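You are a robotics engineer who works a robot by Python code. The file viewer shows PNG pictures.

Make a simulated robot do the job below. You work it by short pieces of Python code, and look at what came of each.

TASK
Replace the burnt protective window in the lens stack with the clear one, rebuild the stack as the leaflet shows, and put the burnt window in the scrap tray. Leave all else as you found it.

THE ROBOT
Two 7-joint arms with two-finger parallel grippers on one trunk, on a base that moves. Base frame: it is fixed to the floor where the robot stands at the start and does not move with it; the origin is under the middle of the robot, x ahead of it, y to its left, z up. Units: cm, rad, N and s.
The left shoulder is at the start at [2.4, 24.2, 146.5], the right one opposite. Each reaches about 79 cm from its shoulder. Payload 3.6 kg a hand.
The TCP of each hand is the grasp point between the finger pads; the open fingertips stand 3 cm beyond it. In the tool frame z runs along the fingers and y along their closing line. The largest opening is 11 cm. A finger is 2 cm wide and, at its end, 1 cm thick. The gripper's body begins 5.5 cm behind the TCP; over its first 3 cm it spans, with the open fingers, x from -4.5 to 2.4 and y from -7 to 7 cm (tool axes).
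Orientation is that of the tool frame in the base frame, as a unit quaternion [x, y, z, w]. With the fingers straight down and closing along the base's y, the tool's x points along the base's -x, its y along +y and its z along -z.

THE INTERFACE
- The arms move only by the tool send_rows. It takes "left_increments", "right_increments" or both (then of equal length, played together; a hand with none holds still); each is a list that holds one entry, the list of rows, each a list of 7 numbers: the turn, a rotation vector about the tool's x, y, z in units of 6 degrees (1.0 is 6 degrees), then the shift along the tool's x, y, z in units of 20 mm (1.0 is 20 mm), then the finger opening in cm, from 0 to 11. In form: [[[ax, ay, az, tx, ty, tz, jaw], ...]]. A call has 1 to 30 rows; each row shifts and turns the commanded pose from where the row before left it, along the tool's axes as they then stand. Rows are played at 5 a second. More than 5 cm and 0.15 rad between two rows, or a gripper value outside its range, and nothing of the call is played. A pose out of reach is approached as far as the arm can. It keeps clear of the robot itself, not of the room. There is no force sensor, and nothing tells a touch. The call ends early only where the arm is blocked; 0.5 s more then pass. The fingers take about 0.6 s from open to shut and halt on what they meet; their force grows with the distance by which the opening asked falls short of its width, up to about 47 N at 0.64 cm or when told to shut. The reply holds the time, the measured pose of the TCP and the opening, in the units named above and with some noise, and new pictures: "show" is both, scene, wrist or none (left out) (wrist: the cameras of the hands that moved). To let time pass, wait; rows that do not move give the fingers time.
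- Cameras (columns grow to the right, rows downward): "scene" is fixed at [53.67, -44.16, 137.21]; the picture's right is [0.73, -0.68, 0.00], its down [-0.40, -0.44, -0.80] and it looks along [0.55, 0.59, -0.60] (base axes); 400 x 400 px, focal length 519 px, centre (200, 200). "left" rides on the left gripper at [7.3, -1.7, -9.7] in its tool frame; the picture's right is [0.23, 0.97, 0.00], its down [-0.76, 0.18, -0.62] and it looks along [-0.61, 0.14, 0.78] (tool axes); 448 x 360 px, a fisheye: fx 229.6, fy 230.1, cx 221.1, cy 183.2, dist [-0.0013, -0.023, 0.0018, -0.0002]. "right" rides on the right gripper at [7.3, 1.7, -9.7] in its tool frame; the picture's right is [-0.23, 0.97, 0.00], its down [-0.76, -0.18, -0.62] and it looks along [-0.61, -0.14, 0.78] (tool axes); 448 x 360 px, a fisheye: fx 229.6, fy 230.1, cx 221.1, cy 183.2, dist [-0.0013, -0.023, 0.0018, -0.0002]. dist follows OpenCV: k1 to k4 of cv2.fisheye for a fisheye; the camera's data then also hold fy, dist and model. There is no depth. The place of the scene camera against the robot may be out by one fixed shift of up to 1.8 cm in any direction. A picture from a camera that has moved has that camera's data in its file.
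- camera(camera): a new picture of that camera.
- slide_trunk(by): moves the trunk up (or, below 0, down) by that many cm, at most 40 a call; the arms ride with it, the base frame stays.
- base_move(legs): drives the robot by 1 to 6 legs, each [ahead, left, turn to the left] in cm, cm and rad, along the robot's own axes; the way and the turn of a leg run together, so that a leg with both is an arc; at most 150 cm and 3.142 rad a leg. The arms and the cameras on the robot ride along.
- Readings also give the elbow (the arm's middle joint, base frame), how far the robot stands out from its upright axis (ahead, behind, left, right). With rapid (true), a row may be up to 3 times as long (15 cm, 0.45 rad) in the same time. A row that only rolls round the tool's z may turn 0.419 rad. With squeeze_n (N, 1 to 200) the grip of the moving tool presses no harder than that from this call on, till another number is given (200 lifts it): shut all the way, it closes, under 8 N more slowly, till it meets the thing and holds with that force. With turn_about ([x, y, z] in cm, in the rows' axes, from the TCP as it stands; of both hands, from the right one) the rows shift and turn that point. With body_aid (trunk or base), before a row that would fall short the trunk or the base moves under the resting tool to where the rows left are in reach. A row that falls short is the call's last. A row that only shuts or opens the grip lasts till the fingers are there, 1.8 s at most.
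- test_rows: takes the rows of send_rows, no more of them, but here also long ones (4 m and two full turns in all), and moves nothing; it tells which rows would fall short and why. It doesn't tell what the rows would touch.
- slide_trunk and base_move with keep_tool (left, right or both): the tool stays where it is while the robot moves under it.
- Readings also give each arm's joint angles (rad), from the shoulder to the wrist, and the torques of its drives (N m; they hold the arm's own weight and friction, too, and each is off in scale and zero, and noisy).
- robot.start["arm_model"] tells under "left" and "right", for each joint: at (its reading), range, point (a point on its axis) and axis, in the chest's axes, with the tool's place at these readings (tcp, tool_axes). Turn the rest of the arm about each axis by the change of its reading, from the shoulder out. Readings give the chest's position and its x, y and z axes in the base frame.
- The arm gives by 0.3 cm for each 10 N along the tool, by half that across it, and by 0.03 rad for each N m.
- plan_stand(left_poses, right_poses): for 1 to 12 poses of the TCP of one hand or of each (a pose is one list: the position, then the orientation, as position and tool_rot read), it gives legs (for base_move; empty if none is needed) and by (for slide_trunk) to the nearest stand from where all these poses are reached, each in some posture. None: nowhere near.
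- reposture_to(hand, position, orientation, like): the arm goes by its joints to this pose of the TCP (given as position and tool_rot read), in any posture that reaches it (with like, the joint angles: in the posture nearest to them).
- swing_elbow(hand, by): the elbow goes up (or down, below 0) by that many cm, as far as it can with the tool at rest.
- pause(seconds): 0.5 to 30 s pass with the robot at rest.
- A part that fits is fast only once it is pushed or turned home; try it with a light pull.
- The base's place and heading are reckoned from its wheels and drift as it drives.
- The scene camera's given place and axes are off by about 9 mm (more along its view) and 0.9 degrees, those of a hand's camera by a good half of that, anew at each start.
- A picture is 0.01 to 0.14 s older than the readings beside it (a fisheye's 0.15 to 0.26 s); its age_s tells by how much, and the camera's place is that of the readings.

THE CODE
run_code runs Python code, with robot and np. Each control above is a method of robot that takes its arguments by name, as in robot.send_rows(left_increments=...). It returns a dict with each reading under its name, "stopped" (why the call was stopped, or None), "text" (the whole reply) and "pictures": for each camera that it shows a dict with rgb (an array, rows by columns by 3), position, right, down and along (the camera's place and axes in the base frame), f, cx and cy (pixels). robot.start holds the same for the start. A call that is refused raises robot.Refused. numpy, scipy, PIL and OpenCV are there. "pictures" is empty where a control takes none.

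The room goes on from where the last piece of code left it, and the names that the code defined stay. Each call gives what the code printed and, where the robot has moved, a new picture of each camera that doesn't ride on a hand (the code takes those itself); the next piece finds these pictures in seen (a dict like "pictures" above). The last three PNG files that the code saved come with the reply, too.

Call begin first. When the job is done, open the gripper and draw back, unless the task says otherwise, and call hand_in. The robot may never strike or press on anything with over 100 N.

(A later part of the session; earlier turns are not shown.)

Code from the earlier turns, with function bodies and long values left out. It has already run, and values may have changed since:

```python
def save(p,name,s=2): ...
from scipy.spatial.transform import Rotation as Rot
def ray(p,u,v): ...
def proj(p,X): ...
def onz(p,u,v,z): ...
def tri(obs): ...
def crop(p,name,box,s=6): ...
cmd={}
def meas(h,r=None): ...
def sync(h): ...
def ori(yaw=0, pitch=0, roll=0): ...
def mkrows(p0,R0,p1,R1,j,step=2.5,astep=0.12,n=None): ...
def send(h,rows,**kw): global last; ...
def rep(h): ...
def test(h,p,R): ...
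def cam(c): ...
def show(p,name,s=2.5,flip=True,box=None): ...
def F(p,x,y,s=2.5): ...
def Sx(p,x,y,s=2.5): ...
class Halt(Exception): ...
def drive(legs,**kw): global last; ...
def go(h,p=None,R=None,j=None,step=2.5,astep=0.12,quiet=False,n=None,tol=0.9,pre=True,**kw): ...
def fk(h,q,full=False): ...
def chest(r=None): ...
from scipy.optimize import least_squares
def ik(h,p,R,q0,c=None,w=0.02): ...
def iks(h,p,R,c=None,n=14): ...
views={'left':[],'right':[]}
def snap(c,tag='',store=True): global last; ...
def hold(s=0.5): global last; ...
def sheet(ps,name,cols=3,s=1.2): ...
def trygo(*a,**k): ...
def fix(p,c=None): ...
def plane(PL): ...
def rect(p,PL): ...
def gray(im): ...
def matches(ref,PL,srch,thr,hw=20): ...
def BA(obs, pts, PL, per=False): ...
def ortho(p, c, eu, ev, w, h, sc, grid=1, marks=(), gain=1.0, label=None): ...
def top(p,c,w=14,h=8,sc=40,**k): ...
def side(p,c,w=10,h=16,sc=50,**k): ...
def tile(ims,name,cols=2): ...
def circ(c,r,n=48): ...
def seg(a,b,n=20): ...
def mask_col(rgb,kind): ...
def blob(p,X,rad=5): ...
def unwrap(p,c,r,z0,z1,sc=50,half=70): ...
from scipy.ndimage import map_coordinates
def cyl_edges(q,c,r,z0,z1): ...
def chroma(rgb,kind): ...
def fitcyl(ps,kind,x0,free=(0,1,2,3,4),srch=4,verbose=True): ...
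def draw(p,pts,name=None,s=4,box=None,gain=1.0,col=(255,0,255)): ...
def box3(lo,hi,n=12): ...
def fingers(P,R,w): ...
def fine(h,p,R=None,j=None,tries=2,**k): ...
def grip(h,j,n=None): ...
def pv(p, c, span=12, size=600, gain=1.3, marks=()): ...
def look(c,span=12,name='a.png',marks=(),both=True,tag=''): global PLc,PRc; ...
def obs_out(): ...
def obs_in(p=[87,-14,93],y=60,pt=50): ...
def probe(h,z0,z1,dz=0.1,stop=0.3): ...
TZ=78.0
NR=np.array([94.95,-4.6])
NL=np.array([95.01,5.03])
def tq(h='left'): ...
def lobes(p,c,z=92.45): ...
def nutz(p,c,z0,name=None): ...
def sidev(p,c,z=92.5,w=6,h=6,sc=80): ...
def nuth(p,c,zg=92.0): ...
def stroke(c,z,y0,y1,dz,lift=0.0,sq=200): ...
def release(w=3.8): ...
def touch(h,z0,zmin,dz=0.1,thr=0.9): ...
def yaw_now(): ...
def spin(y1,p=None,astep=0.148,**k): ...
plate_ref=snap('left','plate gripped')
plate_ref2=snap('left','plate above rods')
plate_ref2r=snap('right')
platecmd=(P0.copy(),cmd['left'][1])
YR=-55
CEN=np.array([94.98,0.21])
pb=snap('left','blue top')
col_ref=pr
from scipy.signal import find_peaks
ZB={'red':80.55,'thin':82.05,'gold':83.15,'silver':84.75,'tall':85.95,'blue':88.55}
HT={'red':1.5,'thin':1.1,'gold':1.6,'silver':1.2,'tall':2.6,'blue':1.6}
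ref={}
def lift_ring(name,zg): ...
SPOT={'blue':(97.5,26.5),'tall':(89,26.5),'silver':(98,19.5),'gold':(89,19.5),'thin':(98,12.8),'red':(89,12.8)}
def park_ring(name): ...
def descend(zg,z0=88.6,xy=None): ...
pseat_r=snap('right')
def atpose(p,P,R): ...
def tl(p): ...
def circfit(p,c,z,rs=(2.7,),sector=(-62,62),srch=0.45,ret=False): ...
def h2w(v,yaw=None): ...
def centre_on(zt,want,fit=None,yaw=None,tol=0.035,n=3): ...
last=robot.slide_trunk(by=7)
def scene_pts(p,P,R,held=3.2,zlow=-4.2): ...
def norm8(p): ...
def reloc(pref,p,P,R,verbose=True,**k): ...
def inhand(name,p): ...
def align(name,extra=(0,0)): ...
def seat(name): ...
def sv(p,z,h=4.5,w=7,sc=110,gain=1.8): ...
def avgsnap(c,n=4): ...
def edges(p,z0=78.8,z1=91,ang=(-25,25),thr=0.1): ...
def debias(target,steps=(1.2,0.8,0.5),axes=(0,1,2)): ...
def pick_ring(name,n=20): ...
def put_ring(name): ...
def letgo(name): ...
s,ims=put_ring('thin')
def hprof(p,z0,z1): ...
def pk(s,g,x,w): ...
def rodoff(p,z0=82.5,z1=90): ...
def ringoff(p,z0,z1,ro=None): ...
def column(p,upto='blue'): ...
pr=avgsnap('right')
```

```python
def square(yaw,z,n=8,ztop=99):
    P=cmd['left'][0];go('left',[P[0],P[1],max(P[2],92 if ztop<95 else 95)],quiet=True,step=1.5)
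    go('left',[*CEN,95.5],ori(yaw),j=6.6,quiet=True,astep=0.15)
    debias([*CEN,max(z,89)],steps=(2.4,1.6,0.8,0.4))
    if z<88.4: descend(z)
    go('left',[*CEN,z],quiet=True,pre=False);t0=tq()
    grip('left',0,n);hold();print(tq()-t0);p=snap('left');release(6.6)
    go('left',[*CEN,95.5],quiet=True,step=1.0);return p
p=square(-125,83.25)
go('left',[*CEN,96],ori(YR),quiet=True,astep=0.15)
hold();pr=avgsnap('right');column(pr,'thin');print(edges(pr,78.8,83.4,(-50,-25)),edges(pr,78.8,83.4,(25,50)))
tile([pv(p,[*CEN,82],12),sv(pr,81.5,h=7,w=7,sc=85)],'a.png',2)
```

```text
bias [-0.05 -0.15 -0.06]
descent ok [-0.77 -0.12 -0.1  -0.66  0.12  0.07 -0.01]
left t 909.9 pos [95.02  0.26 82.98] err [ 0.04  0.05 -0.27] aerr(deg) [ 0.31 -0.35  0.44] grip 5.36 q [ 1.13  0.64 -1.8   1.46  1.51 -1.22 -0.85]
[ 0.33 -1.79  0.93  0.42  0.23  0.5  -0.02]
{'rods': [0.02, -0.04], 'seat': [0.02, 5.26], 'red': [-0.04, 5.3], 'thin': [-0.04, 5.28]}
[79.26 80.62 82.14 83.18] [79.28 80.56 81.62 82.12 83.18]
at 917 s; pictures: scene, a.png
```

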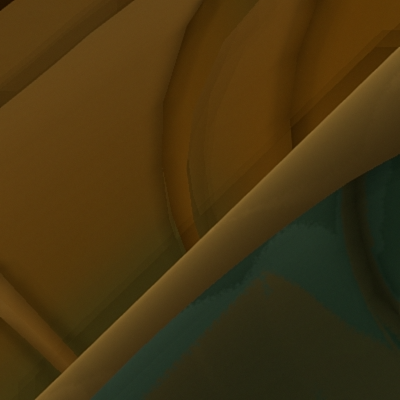

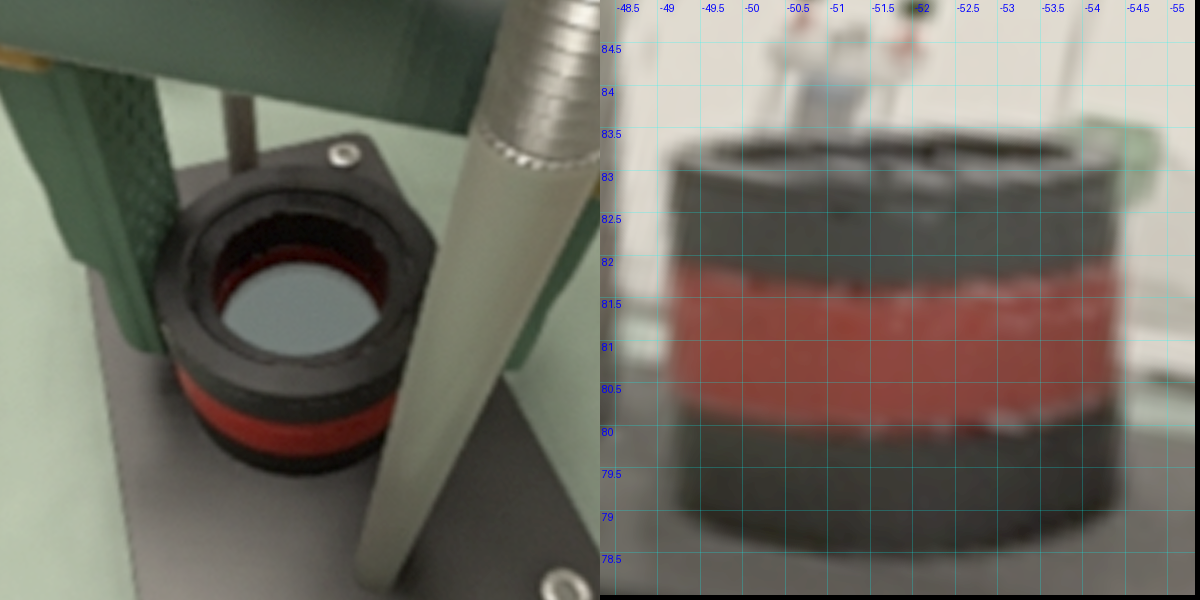

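```python
def align(name):
    zg=ref[name]['zg'];Ph=np.r_[CEN,zg+1.0];hx=h2w((1,0));hy=h2w((0,1))
    s0,_=reloc(ref[name]['hover'],ref[name]['seated'],Ph,ori(YR),verbose=False)
    for i in range(4):
        hold();p=snap('left');pr=snap('right')
        if i==0: ih=inhand(name,p)
        s,a=reloc(ref[name]['hover'],p,Ph,ori(YR))
        ex,wd=ringoff(pr,ZB[name]+1.0+s[2]+0.35,ZB[name]+1.0+s[2]+HT[name]-0.35);ey=(s-s0)@hy+ih[1];exl=(s-s0)@hx+ih[0]
        print('   ex',ex,'(wrist %.2f)'%exl,'width',wd,'ey %.2f'%ey)
        assert 5.15<wd<5.55 and abs(ex-exl)<0.3
        e=ex*hx+ey*hy+[0,0,s[2]];assert np.linalg.norm(e)<0.8
        if np.hypot(ex,ey)<0.045 and abs(e[2])<0.1: break
        if i==3: break
        P,R=cmd['left'];cmd['left']=(P+e*(1 if i==0 else 0.8),Rot.from_rotvec(0.5*a)*R if i==0 else R);go('left',P,R,quiet=True,pre=False)
def letgo(name):
    go('left',cmd['left'][0]+[0,0,0.1],quiet=True,pre=False);release(6.6)
    go('left',cmd['left'][0]+[0,0,5],quiet=True,step=0.8);hold();pr=avgsnap('right');zt=ZB[name]+HT[name]
    print('edges',edges(pr,78.8,zt+0.25,(-50,-25)),edges(pr,78.8,zt+0.25,(25,50)));column(pr,name)
    return sv(pr,ZB[name]-0.5,h=7,w=7,sc=85)
pick_ring('gold');s,ims=put_ring('gold')
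if s[2]<0.17: ims.append(letgo('gold'))
tile(ims,'a.png',2)
```

```text
bias [ 0.09  0.   -0.05]
centre [-0.43 -0.28] 0.081 [88.95 19.61 81.63]
Traceback (most recent call last):
  File "code79", line 21, in <module>
    pick_ring('gold');s,ims=put_ring('gold')
    ~~~~~~~~~^^^^^^^^
  File "code76", line 14, in pick_ring
    centre_on(zt,want,fit=lambda p:circfit(tl(p),want,zt,sector=(-75,75),srch=0.35),tol=0.06,n=2)
    ~~~~~~~~~^^^^^^^^^^^^^^^^^^^^^^^^^^^^^^^^^^^^^^^^^^^^^^^^^^^^^^^^^^^^^^^^^^^^^^^^^^^^^^^^^^^^
  File "code71", line 8, in centre_on
    assert np.linalg.norm(d)<0.7 and e<0.035
           ^^^^^^^^^^^^^^^^^^^^^^^^^^^^^^^^^
AssertionError
at 925 s; pictures: scene
```

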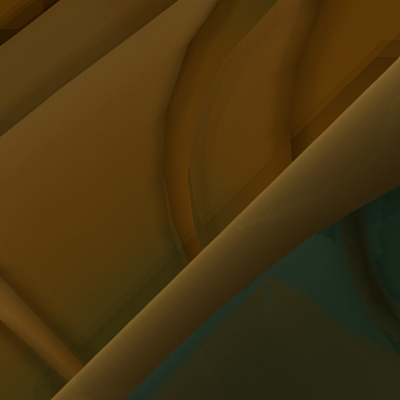

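```python
p=views['left'][-1]
tile([top(tl(p),[0,0,-1.75],w=9,h=9,sc=65,marks=[circ([-0.14,0.03,-1.75],2.7)]),top(tl(ref['gold']['released']),[0,0,-1.75],w=9,h=9,sc=65,marks=[circ([-0.14,0.03,-1.75],2.7)])],'a.png',2)
```

```text
at 925 s; pictures: a.png
```

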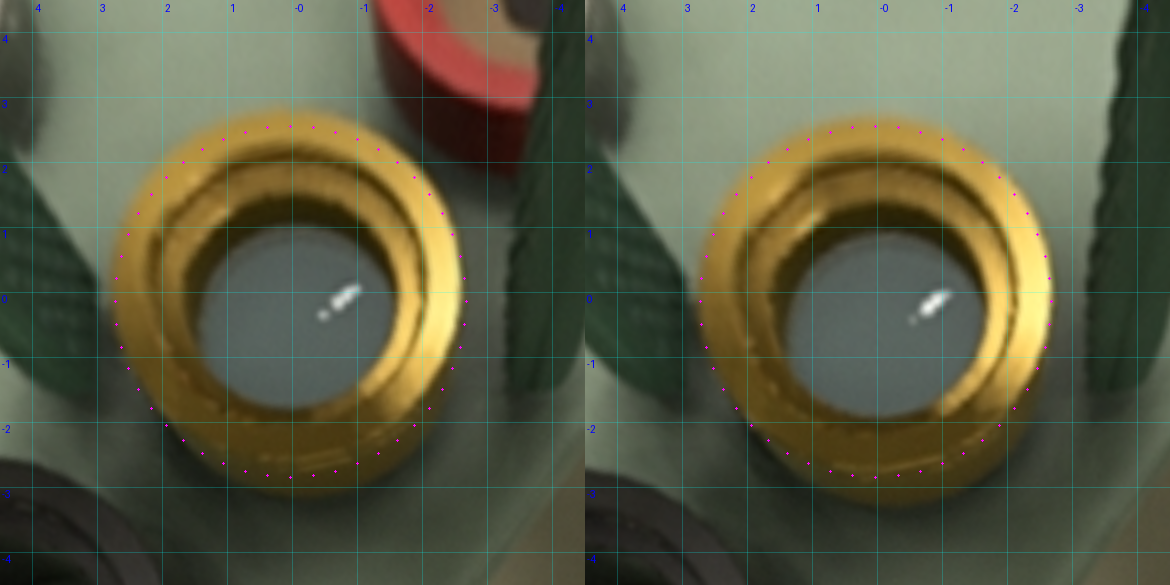

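```python
def mfit(p,want,zt):
    out=[circfit(tl(p),np.array(want)+d,zt,sector=(-75,75),srch=0.25) for d in ([0,0],[0.25,0],[0.5,0],[-0.2,0],[0.25,0.2],[0.25,-0.2])]
    good=[o for o in out if o[1]<0.02]
    return max(good,key=lambda o:o[0][0]) if good else min(out,key=lambda o:o[1])
def pick_ring(name,n=20,there=False):
    s=SPOT[name];zg=ref[name]['zg'];zt=ZB[name]+HT[name]-zg;z=TZ+0.36+(zg-ZB[name])
    if not there:
        P=cmd['left'][0]
        go('left',[P[0],P[1],99],quiet=True,step=1.5);go('left',[*s,99],ori(YR),j=6.8,quiet=True);go('left',[*s,z+3],quiet=True)
    debias([*s,z])
    want,_=circfit(tl(ref[name]['seated']),[-0.12,0.03],zt,sector=(-75,75),srch=0.3)
    centre_on(zt,want,fit=lambda p:mfit(p,want,zt),tol=0.08,n=2)
    grip('left',0,n);assert 5.2<last['left_grip_width']<5.5
    P=cmd['left'][0];go('left',P+[0,0,1.5],quiet=True,step=0.5,pre=False);go('left',[P[0],P[1],99],quiet=True,step=1.5)
pick_ring('gold',there=True);s,ims=put_ring('gold')
if s[2]<0.17: ims.append(letgo('gold'))
tile(ims,'a.png',2)
```

```text
bias [-0.06  0.05 -0.08]
centre [-0.04  0.01] 0.009 [88.98 19.53 81.71]
centre [-0.22  0.03] 0.01 [88.93 19.46 81.79]
left t 929.4 pos [88.95 19.44 81.79] err [-0.09  0.03  0.08] aerr(deg) [ 0.25 -0.26  0.23] grip 5.32 q [ 1.13  1.06 -1.92  1.51  1.53 -0.92 -0.1 ]
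descent ok [ 0.07  0.2  -0.22  0.19 -0.1   0.06  0.03]
in hand [-0.12 -0.04] 0.011
reloc n 42 base 3 shift at tip [-0.03  0.13  0.06] rot [-0.11 -0.39  0.27] med 0.04
   ex -0.115 (wrist -0.24) width 5.29 ey 0.07
reloc n 42 base 3 shift at tip [-0.13 -0.02  0.  ] rot [0.23 0.04 0.32] med 0.03
   ex -0.052 (wrist -0.18) width 5.31 ey -0.11
reloc n 42 base 3 shift at tip [ 0.03 -0.08 -0.1 ] rot [ 0.3  -0.18  0.35] med 0.04
   ex 0.061 (wrist -0.04) width 5.32 ey -0.01
reloc n 42 base 3 shift at tip [0.02 0.03 0.04] rot [ 0.3  -0.12  0.38] med 0.03
   ex -0.036 (wrist -0.14) width 5.29 ey 0.05
touch ['86.95/87.08:-0.1', '86.85/86.98:-0.1', '86.75/86.87:-0.3', '86.65/86.81:-0.1', '86.55/86.71:-0.3', '86.45/86.71:-2.0']
reloc n 37 base 3 shift at tip [0.07 0.03 0.06] rot [ 0.21 -0.29  0.23] med 0.02
in hand [-0.13 -0.03] 0.019
edges [79.26 80.64 82.14 83.24 84.82] [79.28 80.58 81.62 82.12 83.22 84.76]
{'rods': [0.02, -0.04], 'seat': [0.02, 5.25], 'red': [-0.04, 5.29], 'thin': [-0.03, 5.29], 'gold': [0.04, 5.31]}
at 951 s; pictures: scene, a.png
```

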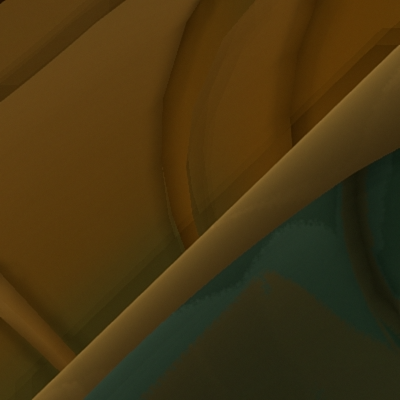

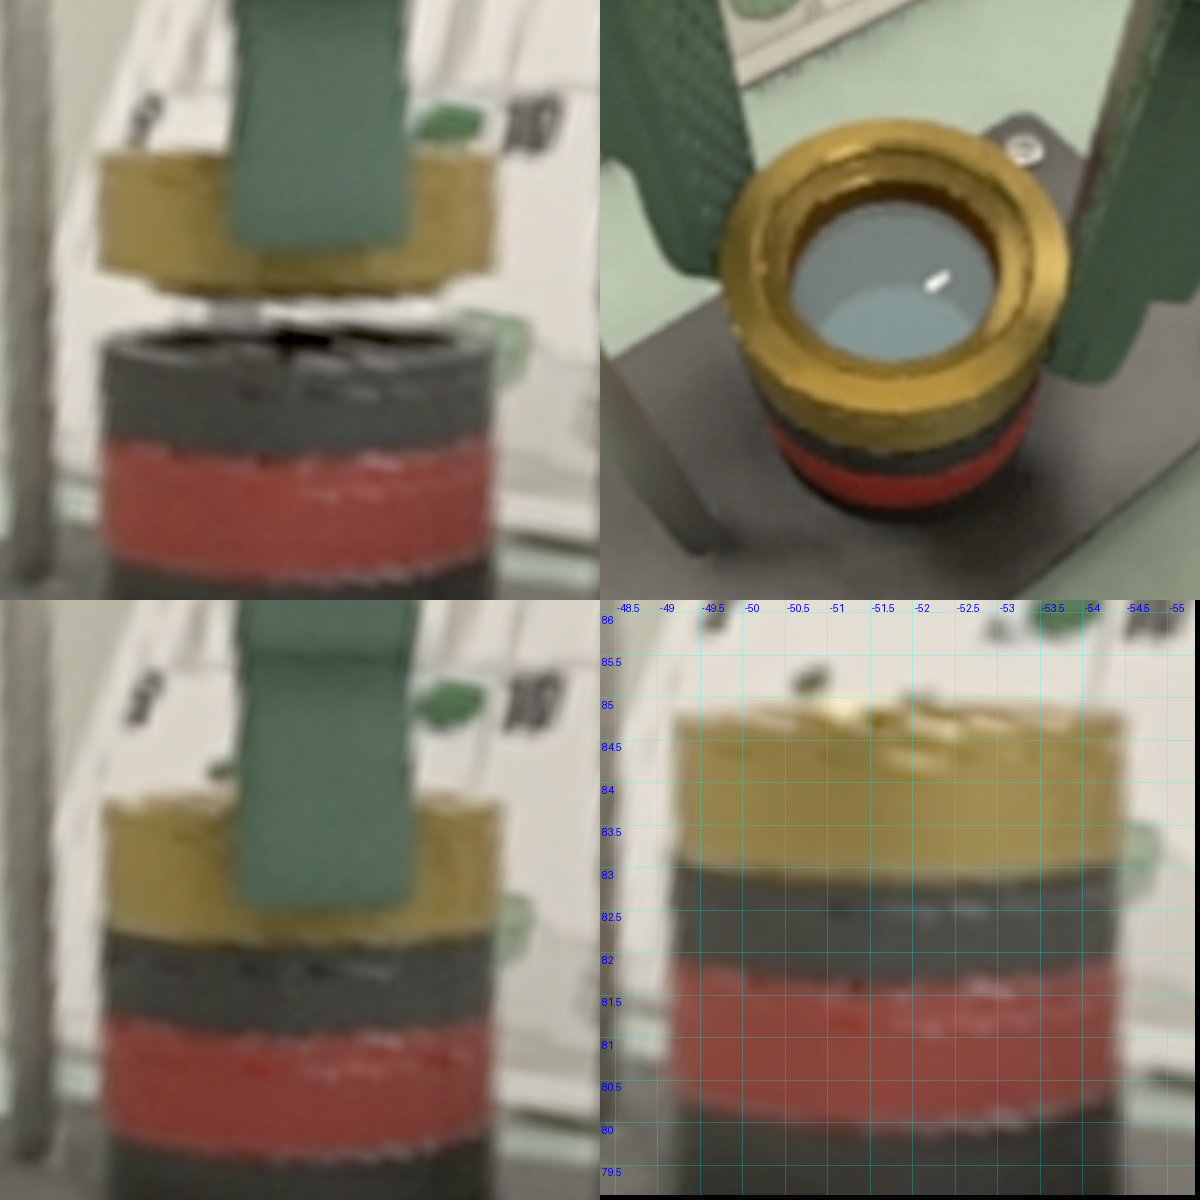

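```python
pick_ring('silver');s,ims=put_ring('silver')
if s[2]<0.17: ims.append(letgo('silver'))
tile(ims,'a.png',2)
```

```text
bias [ 0.14 -0.01  0.22]
centre [-0.11  0.06] 0.01 [98.   19.47 81.74]
left t 960.7 pos [98.04 19.5  81.76] err [0.04 0.   0.05] aerr(deg) [ 0.41 -0.21  0.38] grip 5.31 q [ 1.11  0.82 -1.77  1.07  1.78 -1.04 -0.36]
in hand [ 0.05 -0.03] 0.015
reloc n 44 base 3 shift at tip [-0.05  0.11  0.04] rot [ 0.31 -0.12  0.18] med 0.04
   ex 0.024 (wrist -0.14) width 5.53 ey -0.07
reloc n 44 base 3 shift at tip [ 0.05  0.13 -0.03] rot [ 0.39 -0.2   0.28] med 0.04
   ex 0.029 (wrist -0.10) width 5.5 ey 0.02
touch ['88.55/88.55:0.1', '88.45/88.37:-0.1', '88.35/88.40:0.2', '88.25/88.18:0.1', '88.15/88.13:0.7', '88.05/88.13:-1.5']
reloc n 43 base 4 shift at tip [0.03 0.18 0.1 ] rot [ 0.33 -0.08  0.2 ] med 0.03
in hand [ 0.03 -0.03] 0.011
edges [79.26 80.62 82.12 83.22 84.84 86.04] [79.28 80.58 82.12 83.2  84.82 85.56 86.1 ]
{'rods': [0.01, -0.04], 'seat': [0.02, 5.24], 'red': [-0.04, 5.28], 'thin': [-0.03, 5.28], 'gold': [0.04, 5.31], 'silver': [0.0, 5.3]}
at 979 s; pictures: scene, a.png
```

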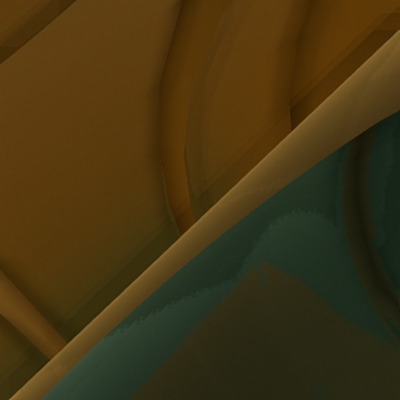

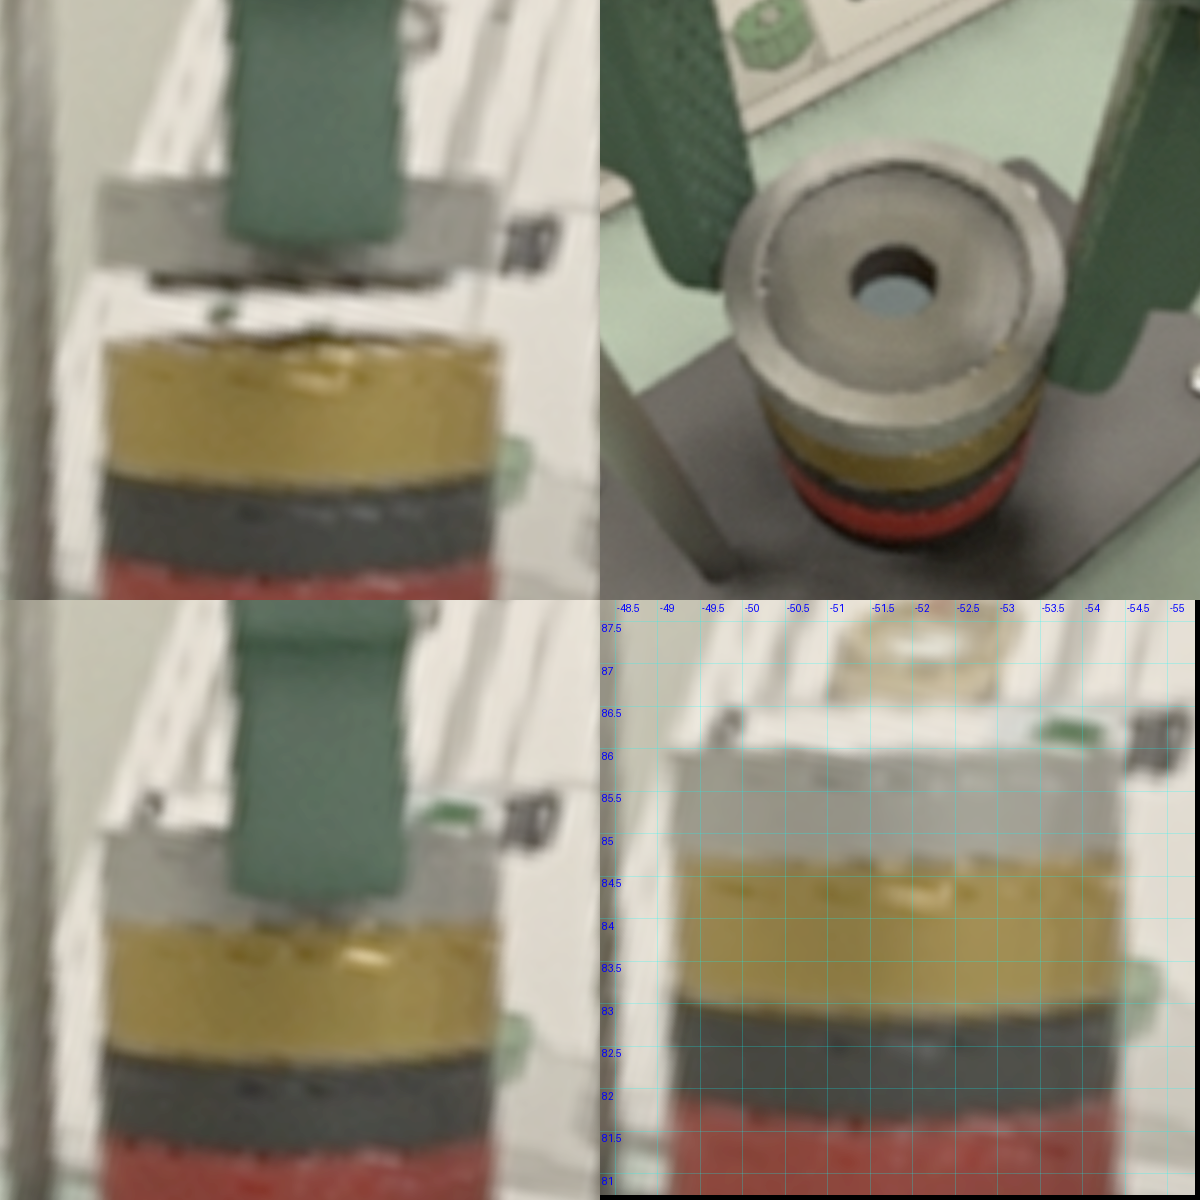

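```python
p=square(YR,83.35)
hold();pr=avgsnap('right');column(pr,'silver')
go('right',[84,-8,88],ori(38,50))
pick_ring('tall');s,ims=put_ring('tall')
if s[2]<0.2: ims.append(letgo('tall'))
tile(ims,'a.png',2)
```

```text
bias [ 0.04 -0.   -0.17]
descent ok [ 0.35  0.78 -0.08 -0.23  0.12 -0.13 -0.01]
left t 994.0 pos [94.93  0.09 83.45] err [-0.05 -0.12  0.1 ] aerr(deg) [-0.15 -0.05  0.33] grip 5.39 q [ 1.18  0.63 -1.86  1.47  1.53 -1.17  0.36]
[ 2.27  1.02  0.64 -0.8  -0.35 -0.21  0.  ]
{'rods': [0.02, -0.04], 'seat': [0.02, 5.25], 'red': [-0.04, 5.3], 'thin': [-0.02, 5.3], 'gold': [0.04, 5.33], 'silver': [0.01, 5.34]}
right t 999.3 pos [83.96 -8.05 88.21] err [-0.04 -0.05  0.21] aerr(deg) [-0.21  0.27  0.07] grip 11.02 q [ 0.36  0.07 -1.36  1.64  0.01 -1.18  1.19]
bias [ 0.02  0.   -0.03]
centre [-0.04  0.12] 0.01 [88.95 26.5  82.02]
centre [-0.12  0.05] 0.01 [89.14 26.46 82.07]
left t 1010.2 pos [88.98 26.47 82.16] err [-0.14  0.02  0.15] aerr(deg) [-0.05 -0.1   0.33] grip 5.36 q [ 1.13  1.11 -1.92  1.33  1.73 -0.86 -0.43]
in hand [-0.06 -0.03] 0.018
reloc n 49 base 3 shift at tip [-0.05  0.05  0.12] rot [ 0.06 -0.07  0.24] med 0.03
   ex -0.022 (wrist -0.08) width 5.27 ey -0.04
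reloc n 49 base 3 shift at tip [-0.01  0.11 -0.02] rot [ 0.01 -0.17  0.16] med 0.03
   ex -0.02 (wrist -0.11) width 5.26 ey 0.03
touch ['90.05/90.02:0.1', '89.95/89.88:-0.0', '89.85/89.76:-0.2', '89.75/89.74:-0.6', '89.65/89.74:-1.8']
reloc n 47 base 3 shift at tip [0.02 0.09 0.12] rot [ 0.01 -0.03  0.19] med 0.03
in hand [-0.06 -0.02] 0.01
edges [79.2  80.54 81.98 83.16 84.78 85.98 88.5 ] [79.2  80.5  82.02 83.14 84.64 85.96 88.5 ]
{'rods': [0.01, -0.04], 'seat': [0.02, 5.26], 'red': [-0.02, 5.27], 'thin': [-0.01, 5.31], 'gold': [0.03, 5.28], 'silver': [0.01, 5.34], 'tall': [-0.02, 5.23]}
at 1028 s; pictures: scene, a.png
```

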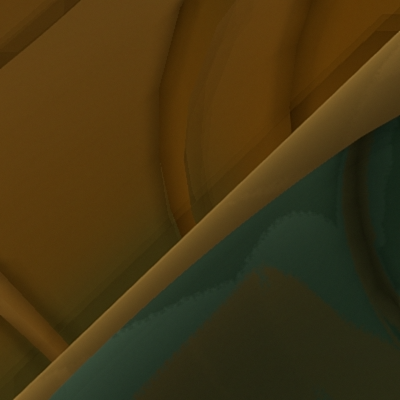

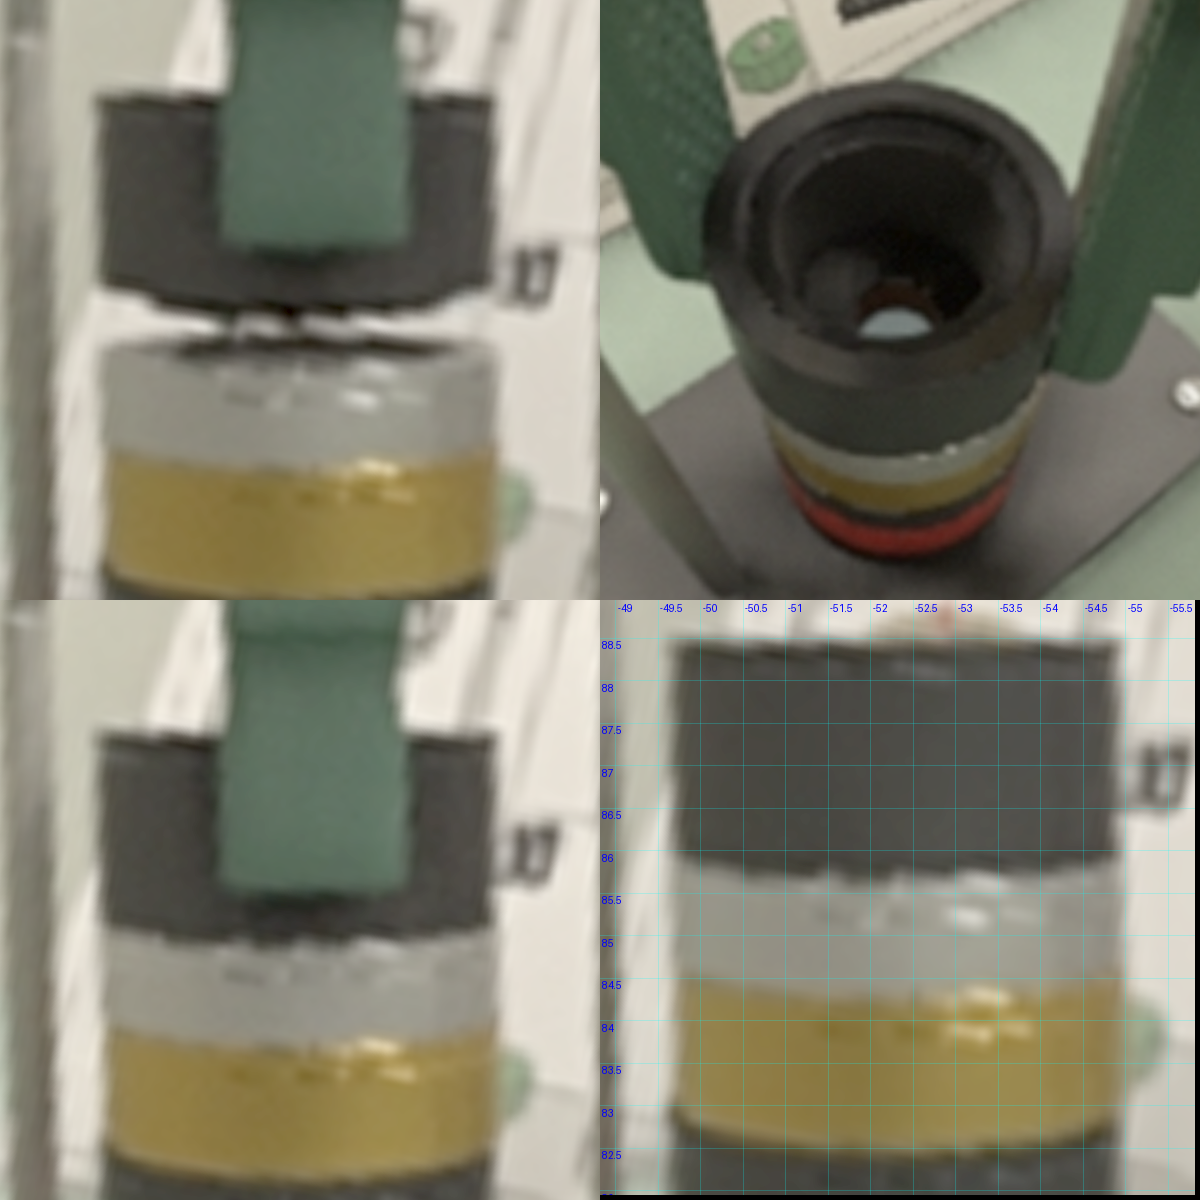

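```python
pick_ring('blue');s,ims=put_ring('blue')
if s[2]<0.22:
    letgo('blue');pr=avgsnap('right')
    print('orig',edges(col_ref,78.8,90.5,(-50,-25)),edges(col_ref,78.8,90.5,(25,50)))
    tile([sv(pr,85,h=13,w=12,sc=65,gain=1.4),sv(col_ref,85,h=13,w=12,sc=65,gain=1.4)],'b.png',2)
tile(ims,'a.png',3)
```

```text
bias [ 0.12  0.07 -0.13]
centre [-0.22  0.09] 0.01 [97.49 26.5  81.73]
centre [ 0.01 -0.05] 0.019 [97.4  26.56 81.84]
left t 1038.5 pos [97.4  26.56 81.81] err [ 0.01 -0.1   0.1 ] aerr(deg) [-0.1   0.05 -0.18] grip 5.35 q [ 1.06  0.86 -1.7   0.88  1.93 -1.05 -0.66]
in hand [-0.   -0.07] 0.019
reloc n 49 base 2 shift at tip [-0.06 -0.12  0.04] rot [-0.02 -0.19 -0.26] med 0.04
   ex 0.212 (wrist -0.08) width 5.32 ey -0.19
reloc n 49 base 2 shift at tip [-0.01  0.15  0.08] rot [ 0.06 -0.19 -0.13] med 0.03
   ex -0.032 (wrist -0.28) width 5.25 ey 0.01
touch ['92.35/92.43:0.1', '92.25/92.29:0.6', '92.15/92.11:1.2', '92.05/92.06:-0.1', '91.95/92.03:-1.6']
reloc n 52 base 2 shift at tip [-0.1   0.33  0.27] rot [-0.15 -0.14  0.1 ] med 0.04
in hand [-0.01 -0.07] 0.012
at 1053 s; pictures: scene, a.png
```

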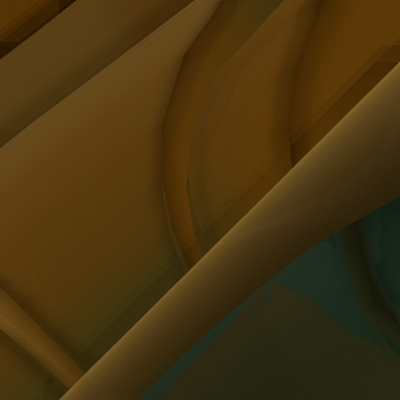

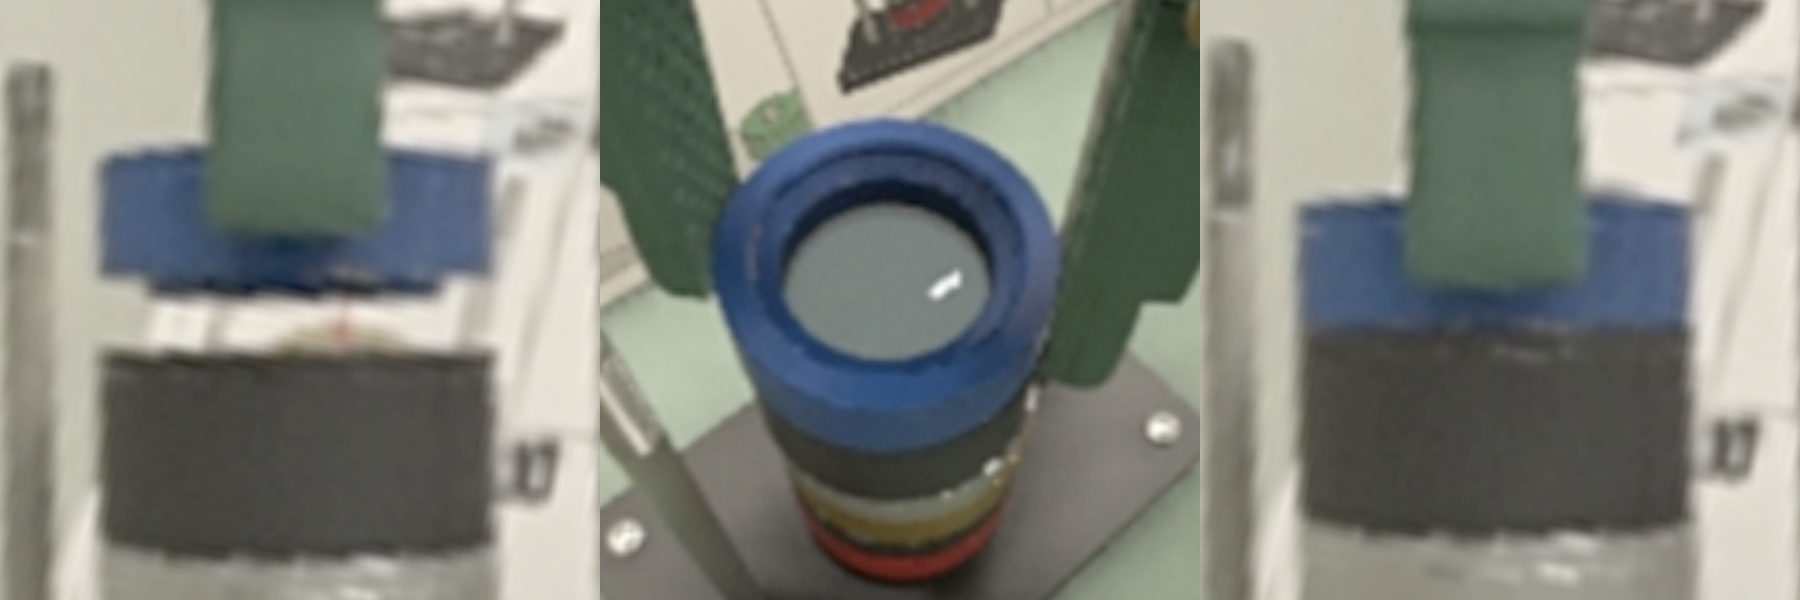

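```python
letgo('blue');pr=avgsnap('right')
print('orig',edges(col_ref,78.8,90.5,(-50,-25)),edges(col_ref,78.8,90.5,(25,50)))
go('left',[*CEN,96],quiet=True);hold();p=snap('left')
s,a=reloc(pb,p,np.r_[CEN,96],ori(YR),held=0)
c0,e0=circfit(atpose(pb,np.r_[CEN,96],ori(YR)),CEN,90.15,sector=(-80,80),srch=0.35);c1,e1=circfit(atpose(p,np.r_[CEN,96]+s,ori(YR)),c0,90.15,sector=(-80,80),srch=0.35)
print(c0,c1,e0,e1)
tile([sv(pr,85,h=13,w=12,sc=65,gain=1.4),sv(col_ref,85,h=13,w=12,sc=65,gain=1.4)],'b.png',2)
```

```text
edges [79.18 80.54 81.98 83.18 84.8  85.98 88.52 90.08] [79.2  80.5  82.02 83.14 84.64 85.96 88.54 90.08]
{'rods': [0.01, -0.05], 'seat': [0.02, 5.27], 'red': [-0.02, 5.27], 'thin': [-0.01, 5.31], 'gold': [0.03, 5.28], 'silver': [-0.0, 5.34], 'tall': [-0.04, 5.23], 'blue': [-0.04, 5.26]}
orig [79.18 80.56 82.   83.2  84.82 86.02 88.52 90.16] [79.3  80.62 82.12 83.24 84.8  86.04 88.62 90.18]
reloc n 61 base 3 shift at tip [-0.09  0.27  0.12] rot [-0.08 -0.15  0.16] med 0.04
[95.03  0.15] [95.15  0.34] 0.009353323956436066 0.010075115258014966
at 1058 s; pictures: scene, b.png
```

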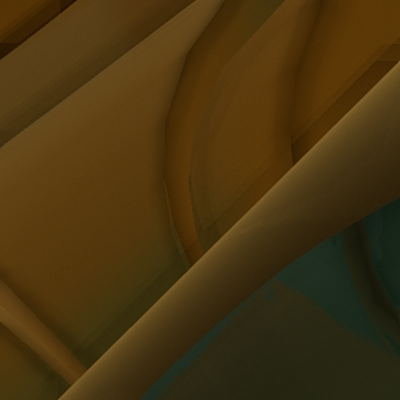

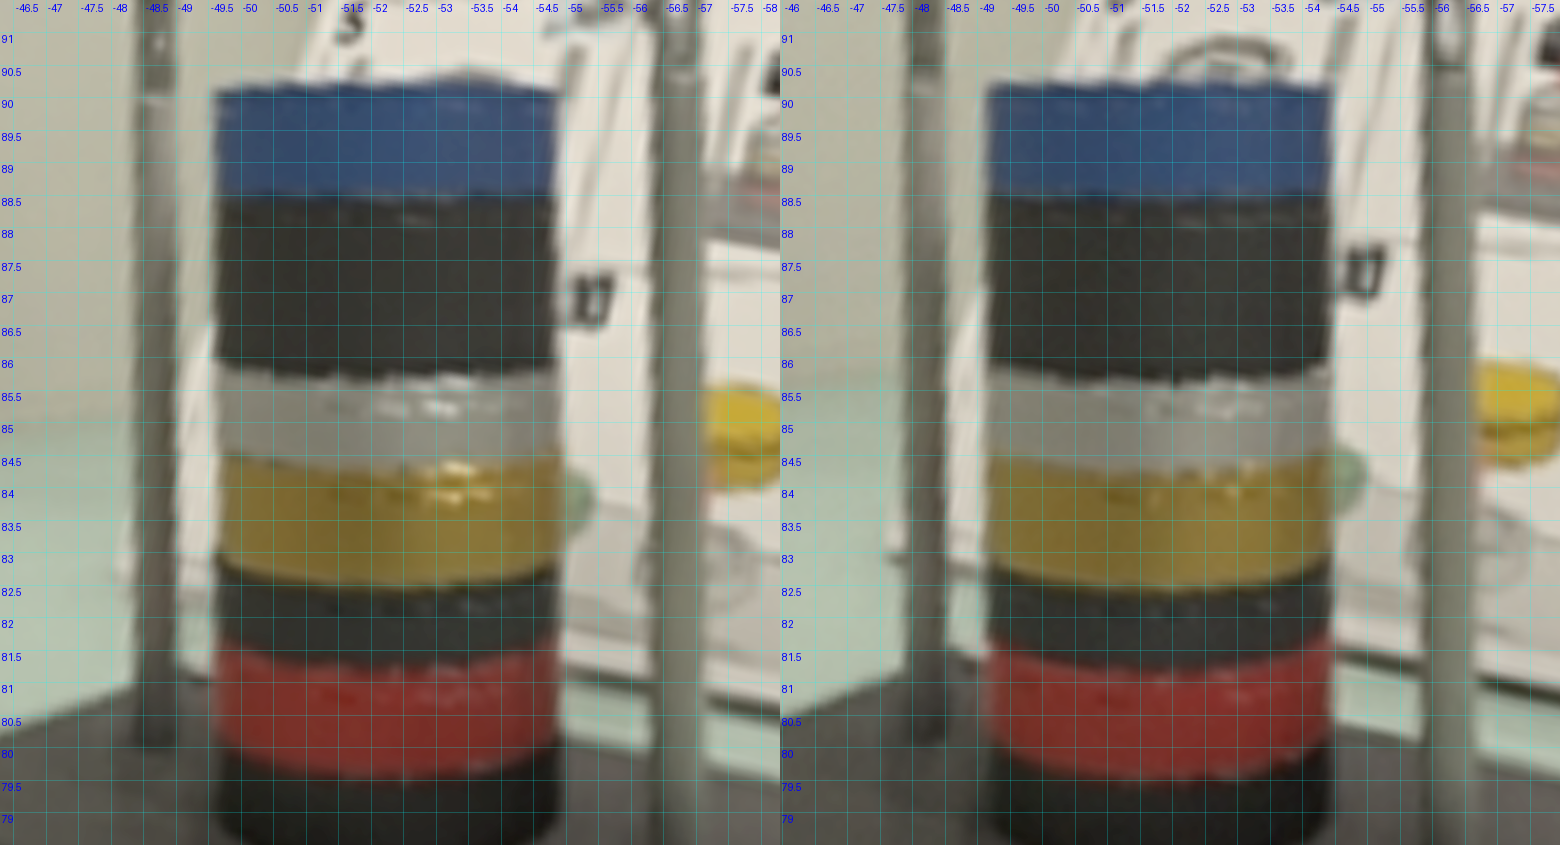

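```python
go('left',[*CEN,92],quiet=True,j=6.8);descend(86.5);go('left',[*CEN,86.5],quiet=True,pre=False)
hy=h2w((0,1))
for i in range(3):
    hold();p=snap('left');s,a=reloc(ref['gold']['open'],p,np.r_[CEN,86.5],ori(YR),held=4.0,zlow=-1)
    e=s-0.03*hy;print('ey',round(e@hy,3))
    if abs(e@hy)<0.03 and np.linalg.norm(e)<0.15: break
    P,R=cmd['left'];cmd['left']=(P+0.9*e,Rot.from_rotvec(0.4*a)*R if i==0 else R);go('left',P,R,quiet=True,pre=False)
t0=tq();grip('left',0,10);hold();print(tq()-t0);p=snap('left');reloc(ref['gold']['open'],p,np.r_[CEN,86.5],ori(YR),held=4.0,zlow=-1)
release(6.8);go('left',[*CEN,96],quiet=True,step=1);hold();p=snap('left')
s,a=reloc(pb,p,np.r_[CEN,96],ori(YR),held=0)
c1,e1=circfit(atpose(p,np.r_[CEN,96]+s,ori(YR)),c0,90.15,sector=(-80,80),srch=0.35);print(c0,c1,e1)
pr=avgsnap('right');column(pr);print(edges(pr,78.8,90.5,(-50,-25)),edges(pr,78.8,90.5,(25,50)))
tile([sv(pr,85,h=13,w=12,sc=55,gain=1.4),pv(p,[*CEN,87],12,700)],'b.png',2)
```

```text
descent ok [-0.65 -0.2  -0.31  0.42 -0.05  0.11 -0.11]
reloc n 34 base 4 shift at tip [ 0.09  0.39 -0.12] rot [ 0.17 -0.03  0.18] med 0.05
ey 0.268
reloc n 34 base 4 shift at tip [ 0.02  0.03 -0.03] rot [ 0.19 -0.12  0.14] med 0.04
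ey 0.002
left t 1067.2 pos [95.04  0.05 86.65] err [ 0.06 -0.16  0.15] aerr(deg) [-0.05  0.15  0.33] grip 5.34 q [ 1.25  0.67 -1.86  1.56  1.58 -1.25  0.41]
[ 0.34 -0.12 -0.39 -0.28 -0.18 -0.01 -0.04]
reloc n 34 base 4 shift at tip [ 0.05 -0.03 -0.04] rot [-0.09  0.16  0.24] med 0.03
reloc n 61 base 3 shift at tip [-0.05 -0.04  0.17] rot [0.03 0.04 0.17] med 0.03
[95.03  0.15] [94.96  0.19] 0.009837946764661876
{'rods': [0.01, -0.05], 'seat': [0.02, 5.28], 'red': [-0.02, 5.27], 'thin': [-0.01, 5.31], 'gold': [0.03, 5.28], 'silver': [0.01, 5.35], 'tall': [-0.04, 5.26], 'blue': [-0.04, 5.3]}
[79.2  80.54 81.98 83.16 84.78 85.94 88.5  90.08] [79.2  80.5  82.02 83.12 84.28 84.82 85.96 88.52 90.1 ]
at 1071 s; pictures: scene, b.png
```

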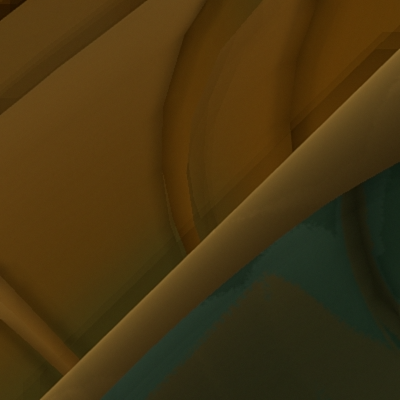

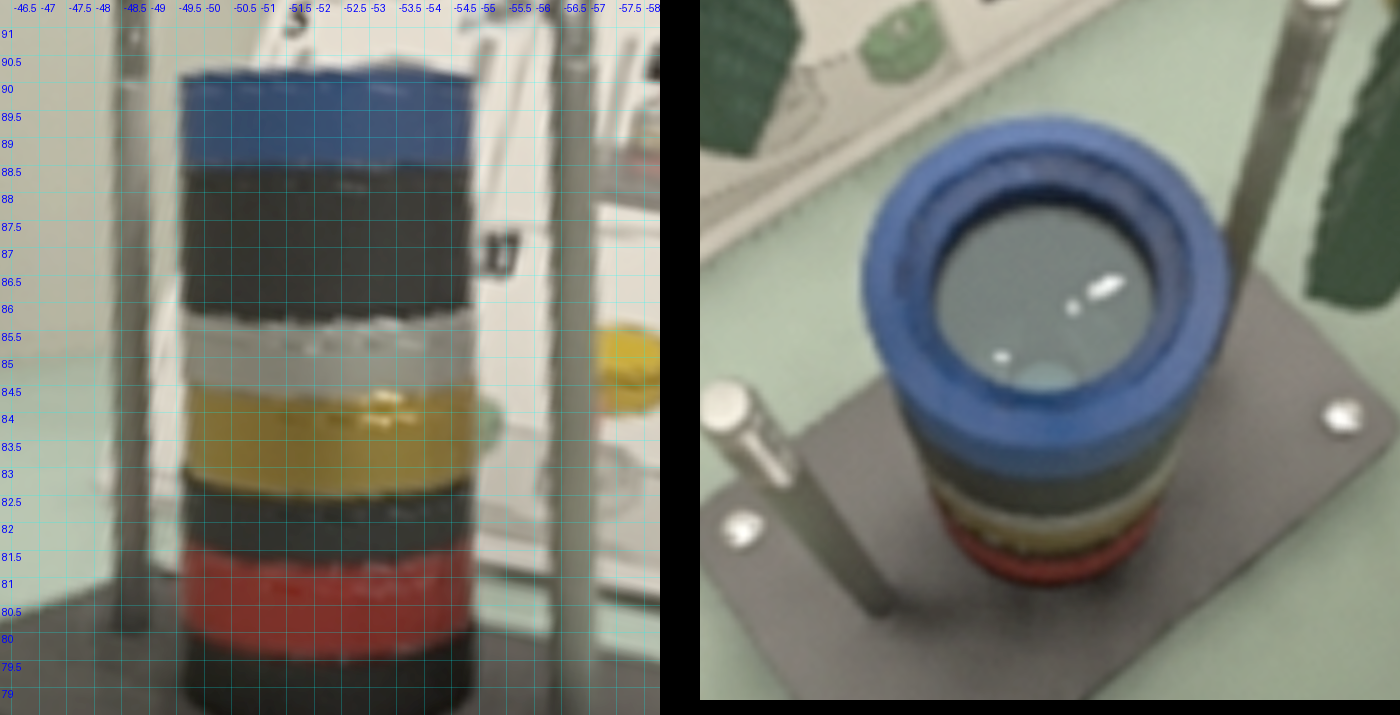

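```python
def holes(p,zt=-2.35):
    q=fix(tl(p));out=[]
    for x0 in (-4.8,4.8):
        c=np.array([x0,0.]);a=np.radians(np.arange(0,360,12));U=np.c_[np.cos(a),np.sin(a)];g=p['rgb'].astype(float).mean(2)
        # coarse: darkest disc
        best=None
        for dx in np.arange(-0.8,0.81,0.1):
            for dy in np.arange(-0.6,0.61,0.1):
                w1=proj(q,np.c_[c+[dx,dy]+0.33*U,0*a+zt]);w2=proj(q,np.c_[c+[dx,dy]+0.6*U,0*a+zt])
                v=(map_coordinates(g,w2.T[::-1],order=1)-map_coordinates(g,w1.T[::-1],order=1)).mean()
                if best is None or v>best[0]: best=(v,c+[dx,dy])
        c=best[1]
        for it in range(2):
            t=np.arange(0.28,0.65,0.01);X=c+U[:,None]*t[None,:,None];w=proj(q,np.concatenate([X,np.full(X.shape[:2]+(1,),zt)],-1))
            v=map_coordinates(g,[w[...,1],w[...,0]],order=3);E=X[np.arange(len(a)),np.gradient(v,axis=1).argmax(1)]
            s=least_squares(lambda x:np.linalg.norm(E-x[:2],axis=1)-x[2],[*c,0.45],loss='cauchy',f_scale=0.03);c=s.x[:2]
        out.append(s.x)
    return np.array(out)
def platepose(p):
    zt=-2.35
    for i in range(2):
        H=holes(p,zt);L=np.linalg.norm(H[1,:2]-H[0,:2]);cz=fix(tl(p))['position'][2];zt=cz-(cz-zt)*9.6/L
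    H=holes(p,zt);d=H[1,:2]-H[0,:2];return np.r_[H[:,:2].mean(0),zt],np.degrees(np.arctan2(d[1],d[0])),H[:,2]
print(platepose(plate_ref2))
PP0,PA0,_=platepose(plate_ref2)
go('left',[*CEN,101],quiet=True)
go('right',[84,-10,96],ori(40,48),quiet=True);go('right',[88,-22,100],ori(50,45),quiet=True);go('right',[92,-38,104],ori(60,40),quiet=True)
go('left',[88.5,-20,100],ori(-90.3),j=6.6,quiet=True);go('left',[88.5,-20,84],quiet=True)
debias([88.5,-20,81.25])
for i in range(3):
    hold();p=snap('left');c,an,rr=platepose(p);d=c-PP0;print(c,round(an,2),rr,d)
    if abs(d[:2]).max()<0.06 and abs(d[2])<0.07 or i==2: break
    assert abs(d).max()<0.6
    P,R=cmd['left'];go('left',P+h2w(d,-90.3)+[0,0,d[2]],quiet=True,pre=False)
tile([top(tl(p),[0,0,-2.35],w=8,h=14,sc=50),top(tl(plate_ref2),[0,0,-2.35],w=8,h=14,sc=50)],'a.png',2)
```

```text
(array([-0.04,  0.04, -2.31]), np.float64(-0.11735538750880466), array([0.48, 0.43]))
bias [ 0.08 -0.07  0.08]
[-0.06  0.22 -2.43] -0.28 [0.46 0.43] [-0.02  0.18 -0.12]
[-0.07  0.05 -2.3 ] -0.38 [0.46 0.43] [-0.03  0.01  0.01]
at 1087 s; pictures: scene, a.png
```

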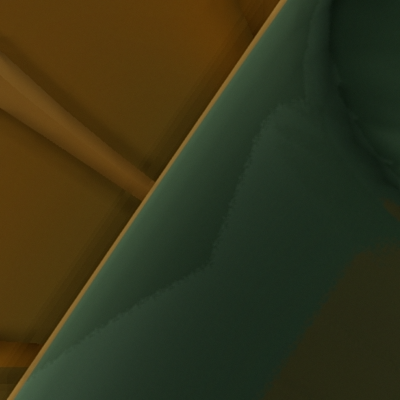

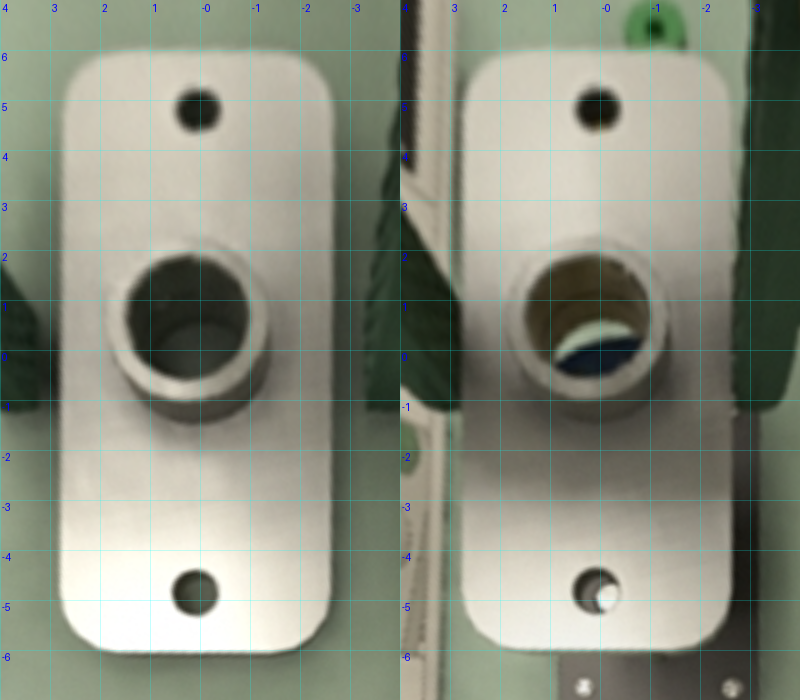

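```python
grip('left',0,25);P=cmd['left'][0];go('left',P+[0,0,1.5],step=0.4,quiet=True);go('left',[P[0],P[1],100],step=1.5,quiet=True)
P0,RP=platecmd;Ph=P0+[0,0,3.1]
go('left',[P0[0],P0[1],100],RP,step=1.5,quiet=True)
obs_in([87,-15,92],72,50)
go('left',Ph+[0,0,0.4],step=1,quiet=True)
s0,a0=reloc(plate_ref2,plate_ref,Ph,RP,held=7.2,zlow=-3.8)
hold();p=snap('left');c,an,rr=platepose(p);d=c-PP0;print('in hand',d,an-PA0)
go('left',Ph,quiet=True,pre=False)
for i in range(4):
    hold();p=snap('left');s,a=reloc(plate_ref2,p,Ph,RP,held=7.2,zlow=-3.8)
    e=s+h2w(d,-90.3)+[0,0,d[2]]-0.5*np.r_[s0[:2],0];ea=a+[0,0,np.radians(an-PA0)]-[0,0,0.5*a0[2]];print('  e',e,np.degrees(ea))
    if (np.linalg.norm(e[:2])<0.04 and abs(np.degrees(ea[2]))<0.25 and abs(e[2])<0.12) or i==3: break
    P,R=cmd['left'];cmd['left']=(P+0.85*e,Rot.from_rotvec(ea*[0.4,0.4,0.7])*R);go('left',P,R,quiet=True,pre=False)
pr=snap('right')
tile([pv(p,[*CEN,93],14),pv(pr,[*CEN,92.5],9),pv(plate_ref2,[*CEN,93],14),pv(plate_ref2r,[*CEN,92.5],9)],'a.png',2)
```

```text
left t 1088.1 pos [ 88.58 -19.96  81.29] err [-0.1   0.02  0.16] aerr(deg) [-0.16  0.   -0.02] grip 5.34 q [ 1.08  0.16 -1.89  1.36  1.44 -1.31  0.2 ]
reloc n 20 base 2 shift at tip [ 0.28  0.11 -0.06] rot [-0.02 -0.06  0.41] med 9.47
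in hand [-0.04  0.02 -0.01] -0.041665325837925024
reloc n 91 base 2 shift at tip [-0.16  0.08  0.21] rot [-0.16 -0.    0.1 ] med 0.03
  e [-0.28  0.06  0.2 ] [-0.16 -0.   -0.15]
reloc n 91 base 2 shift at tip [0.1  0.02 0.03] rot [-0.16 -0.    0.09] med 0.02
  e [-0.02  0.    0.02] [-0.16 -0.   -0.15]
at 1103 s; pictures: scene, a.png
```

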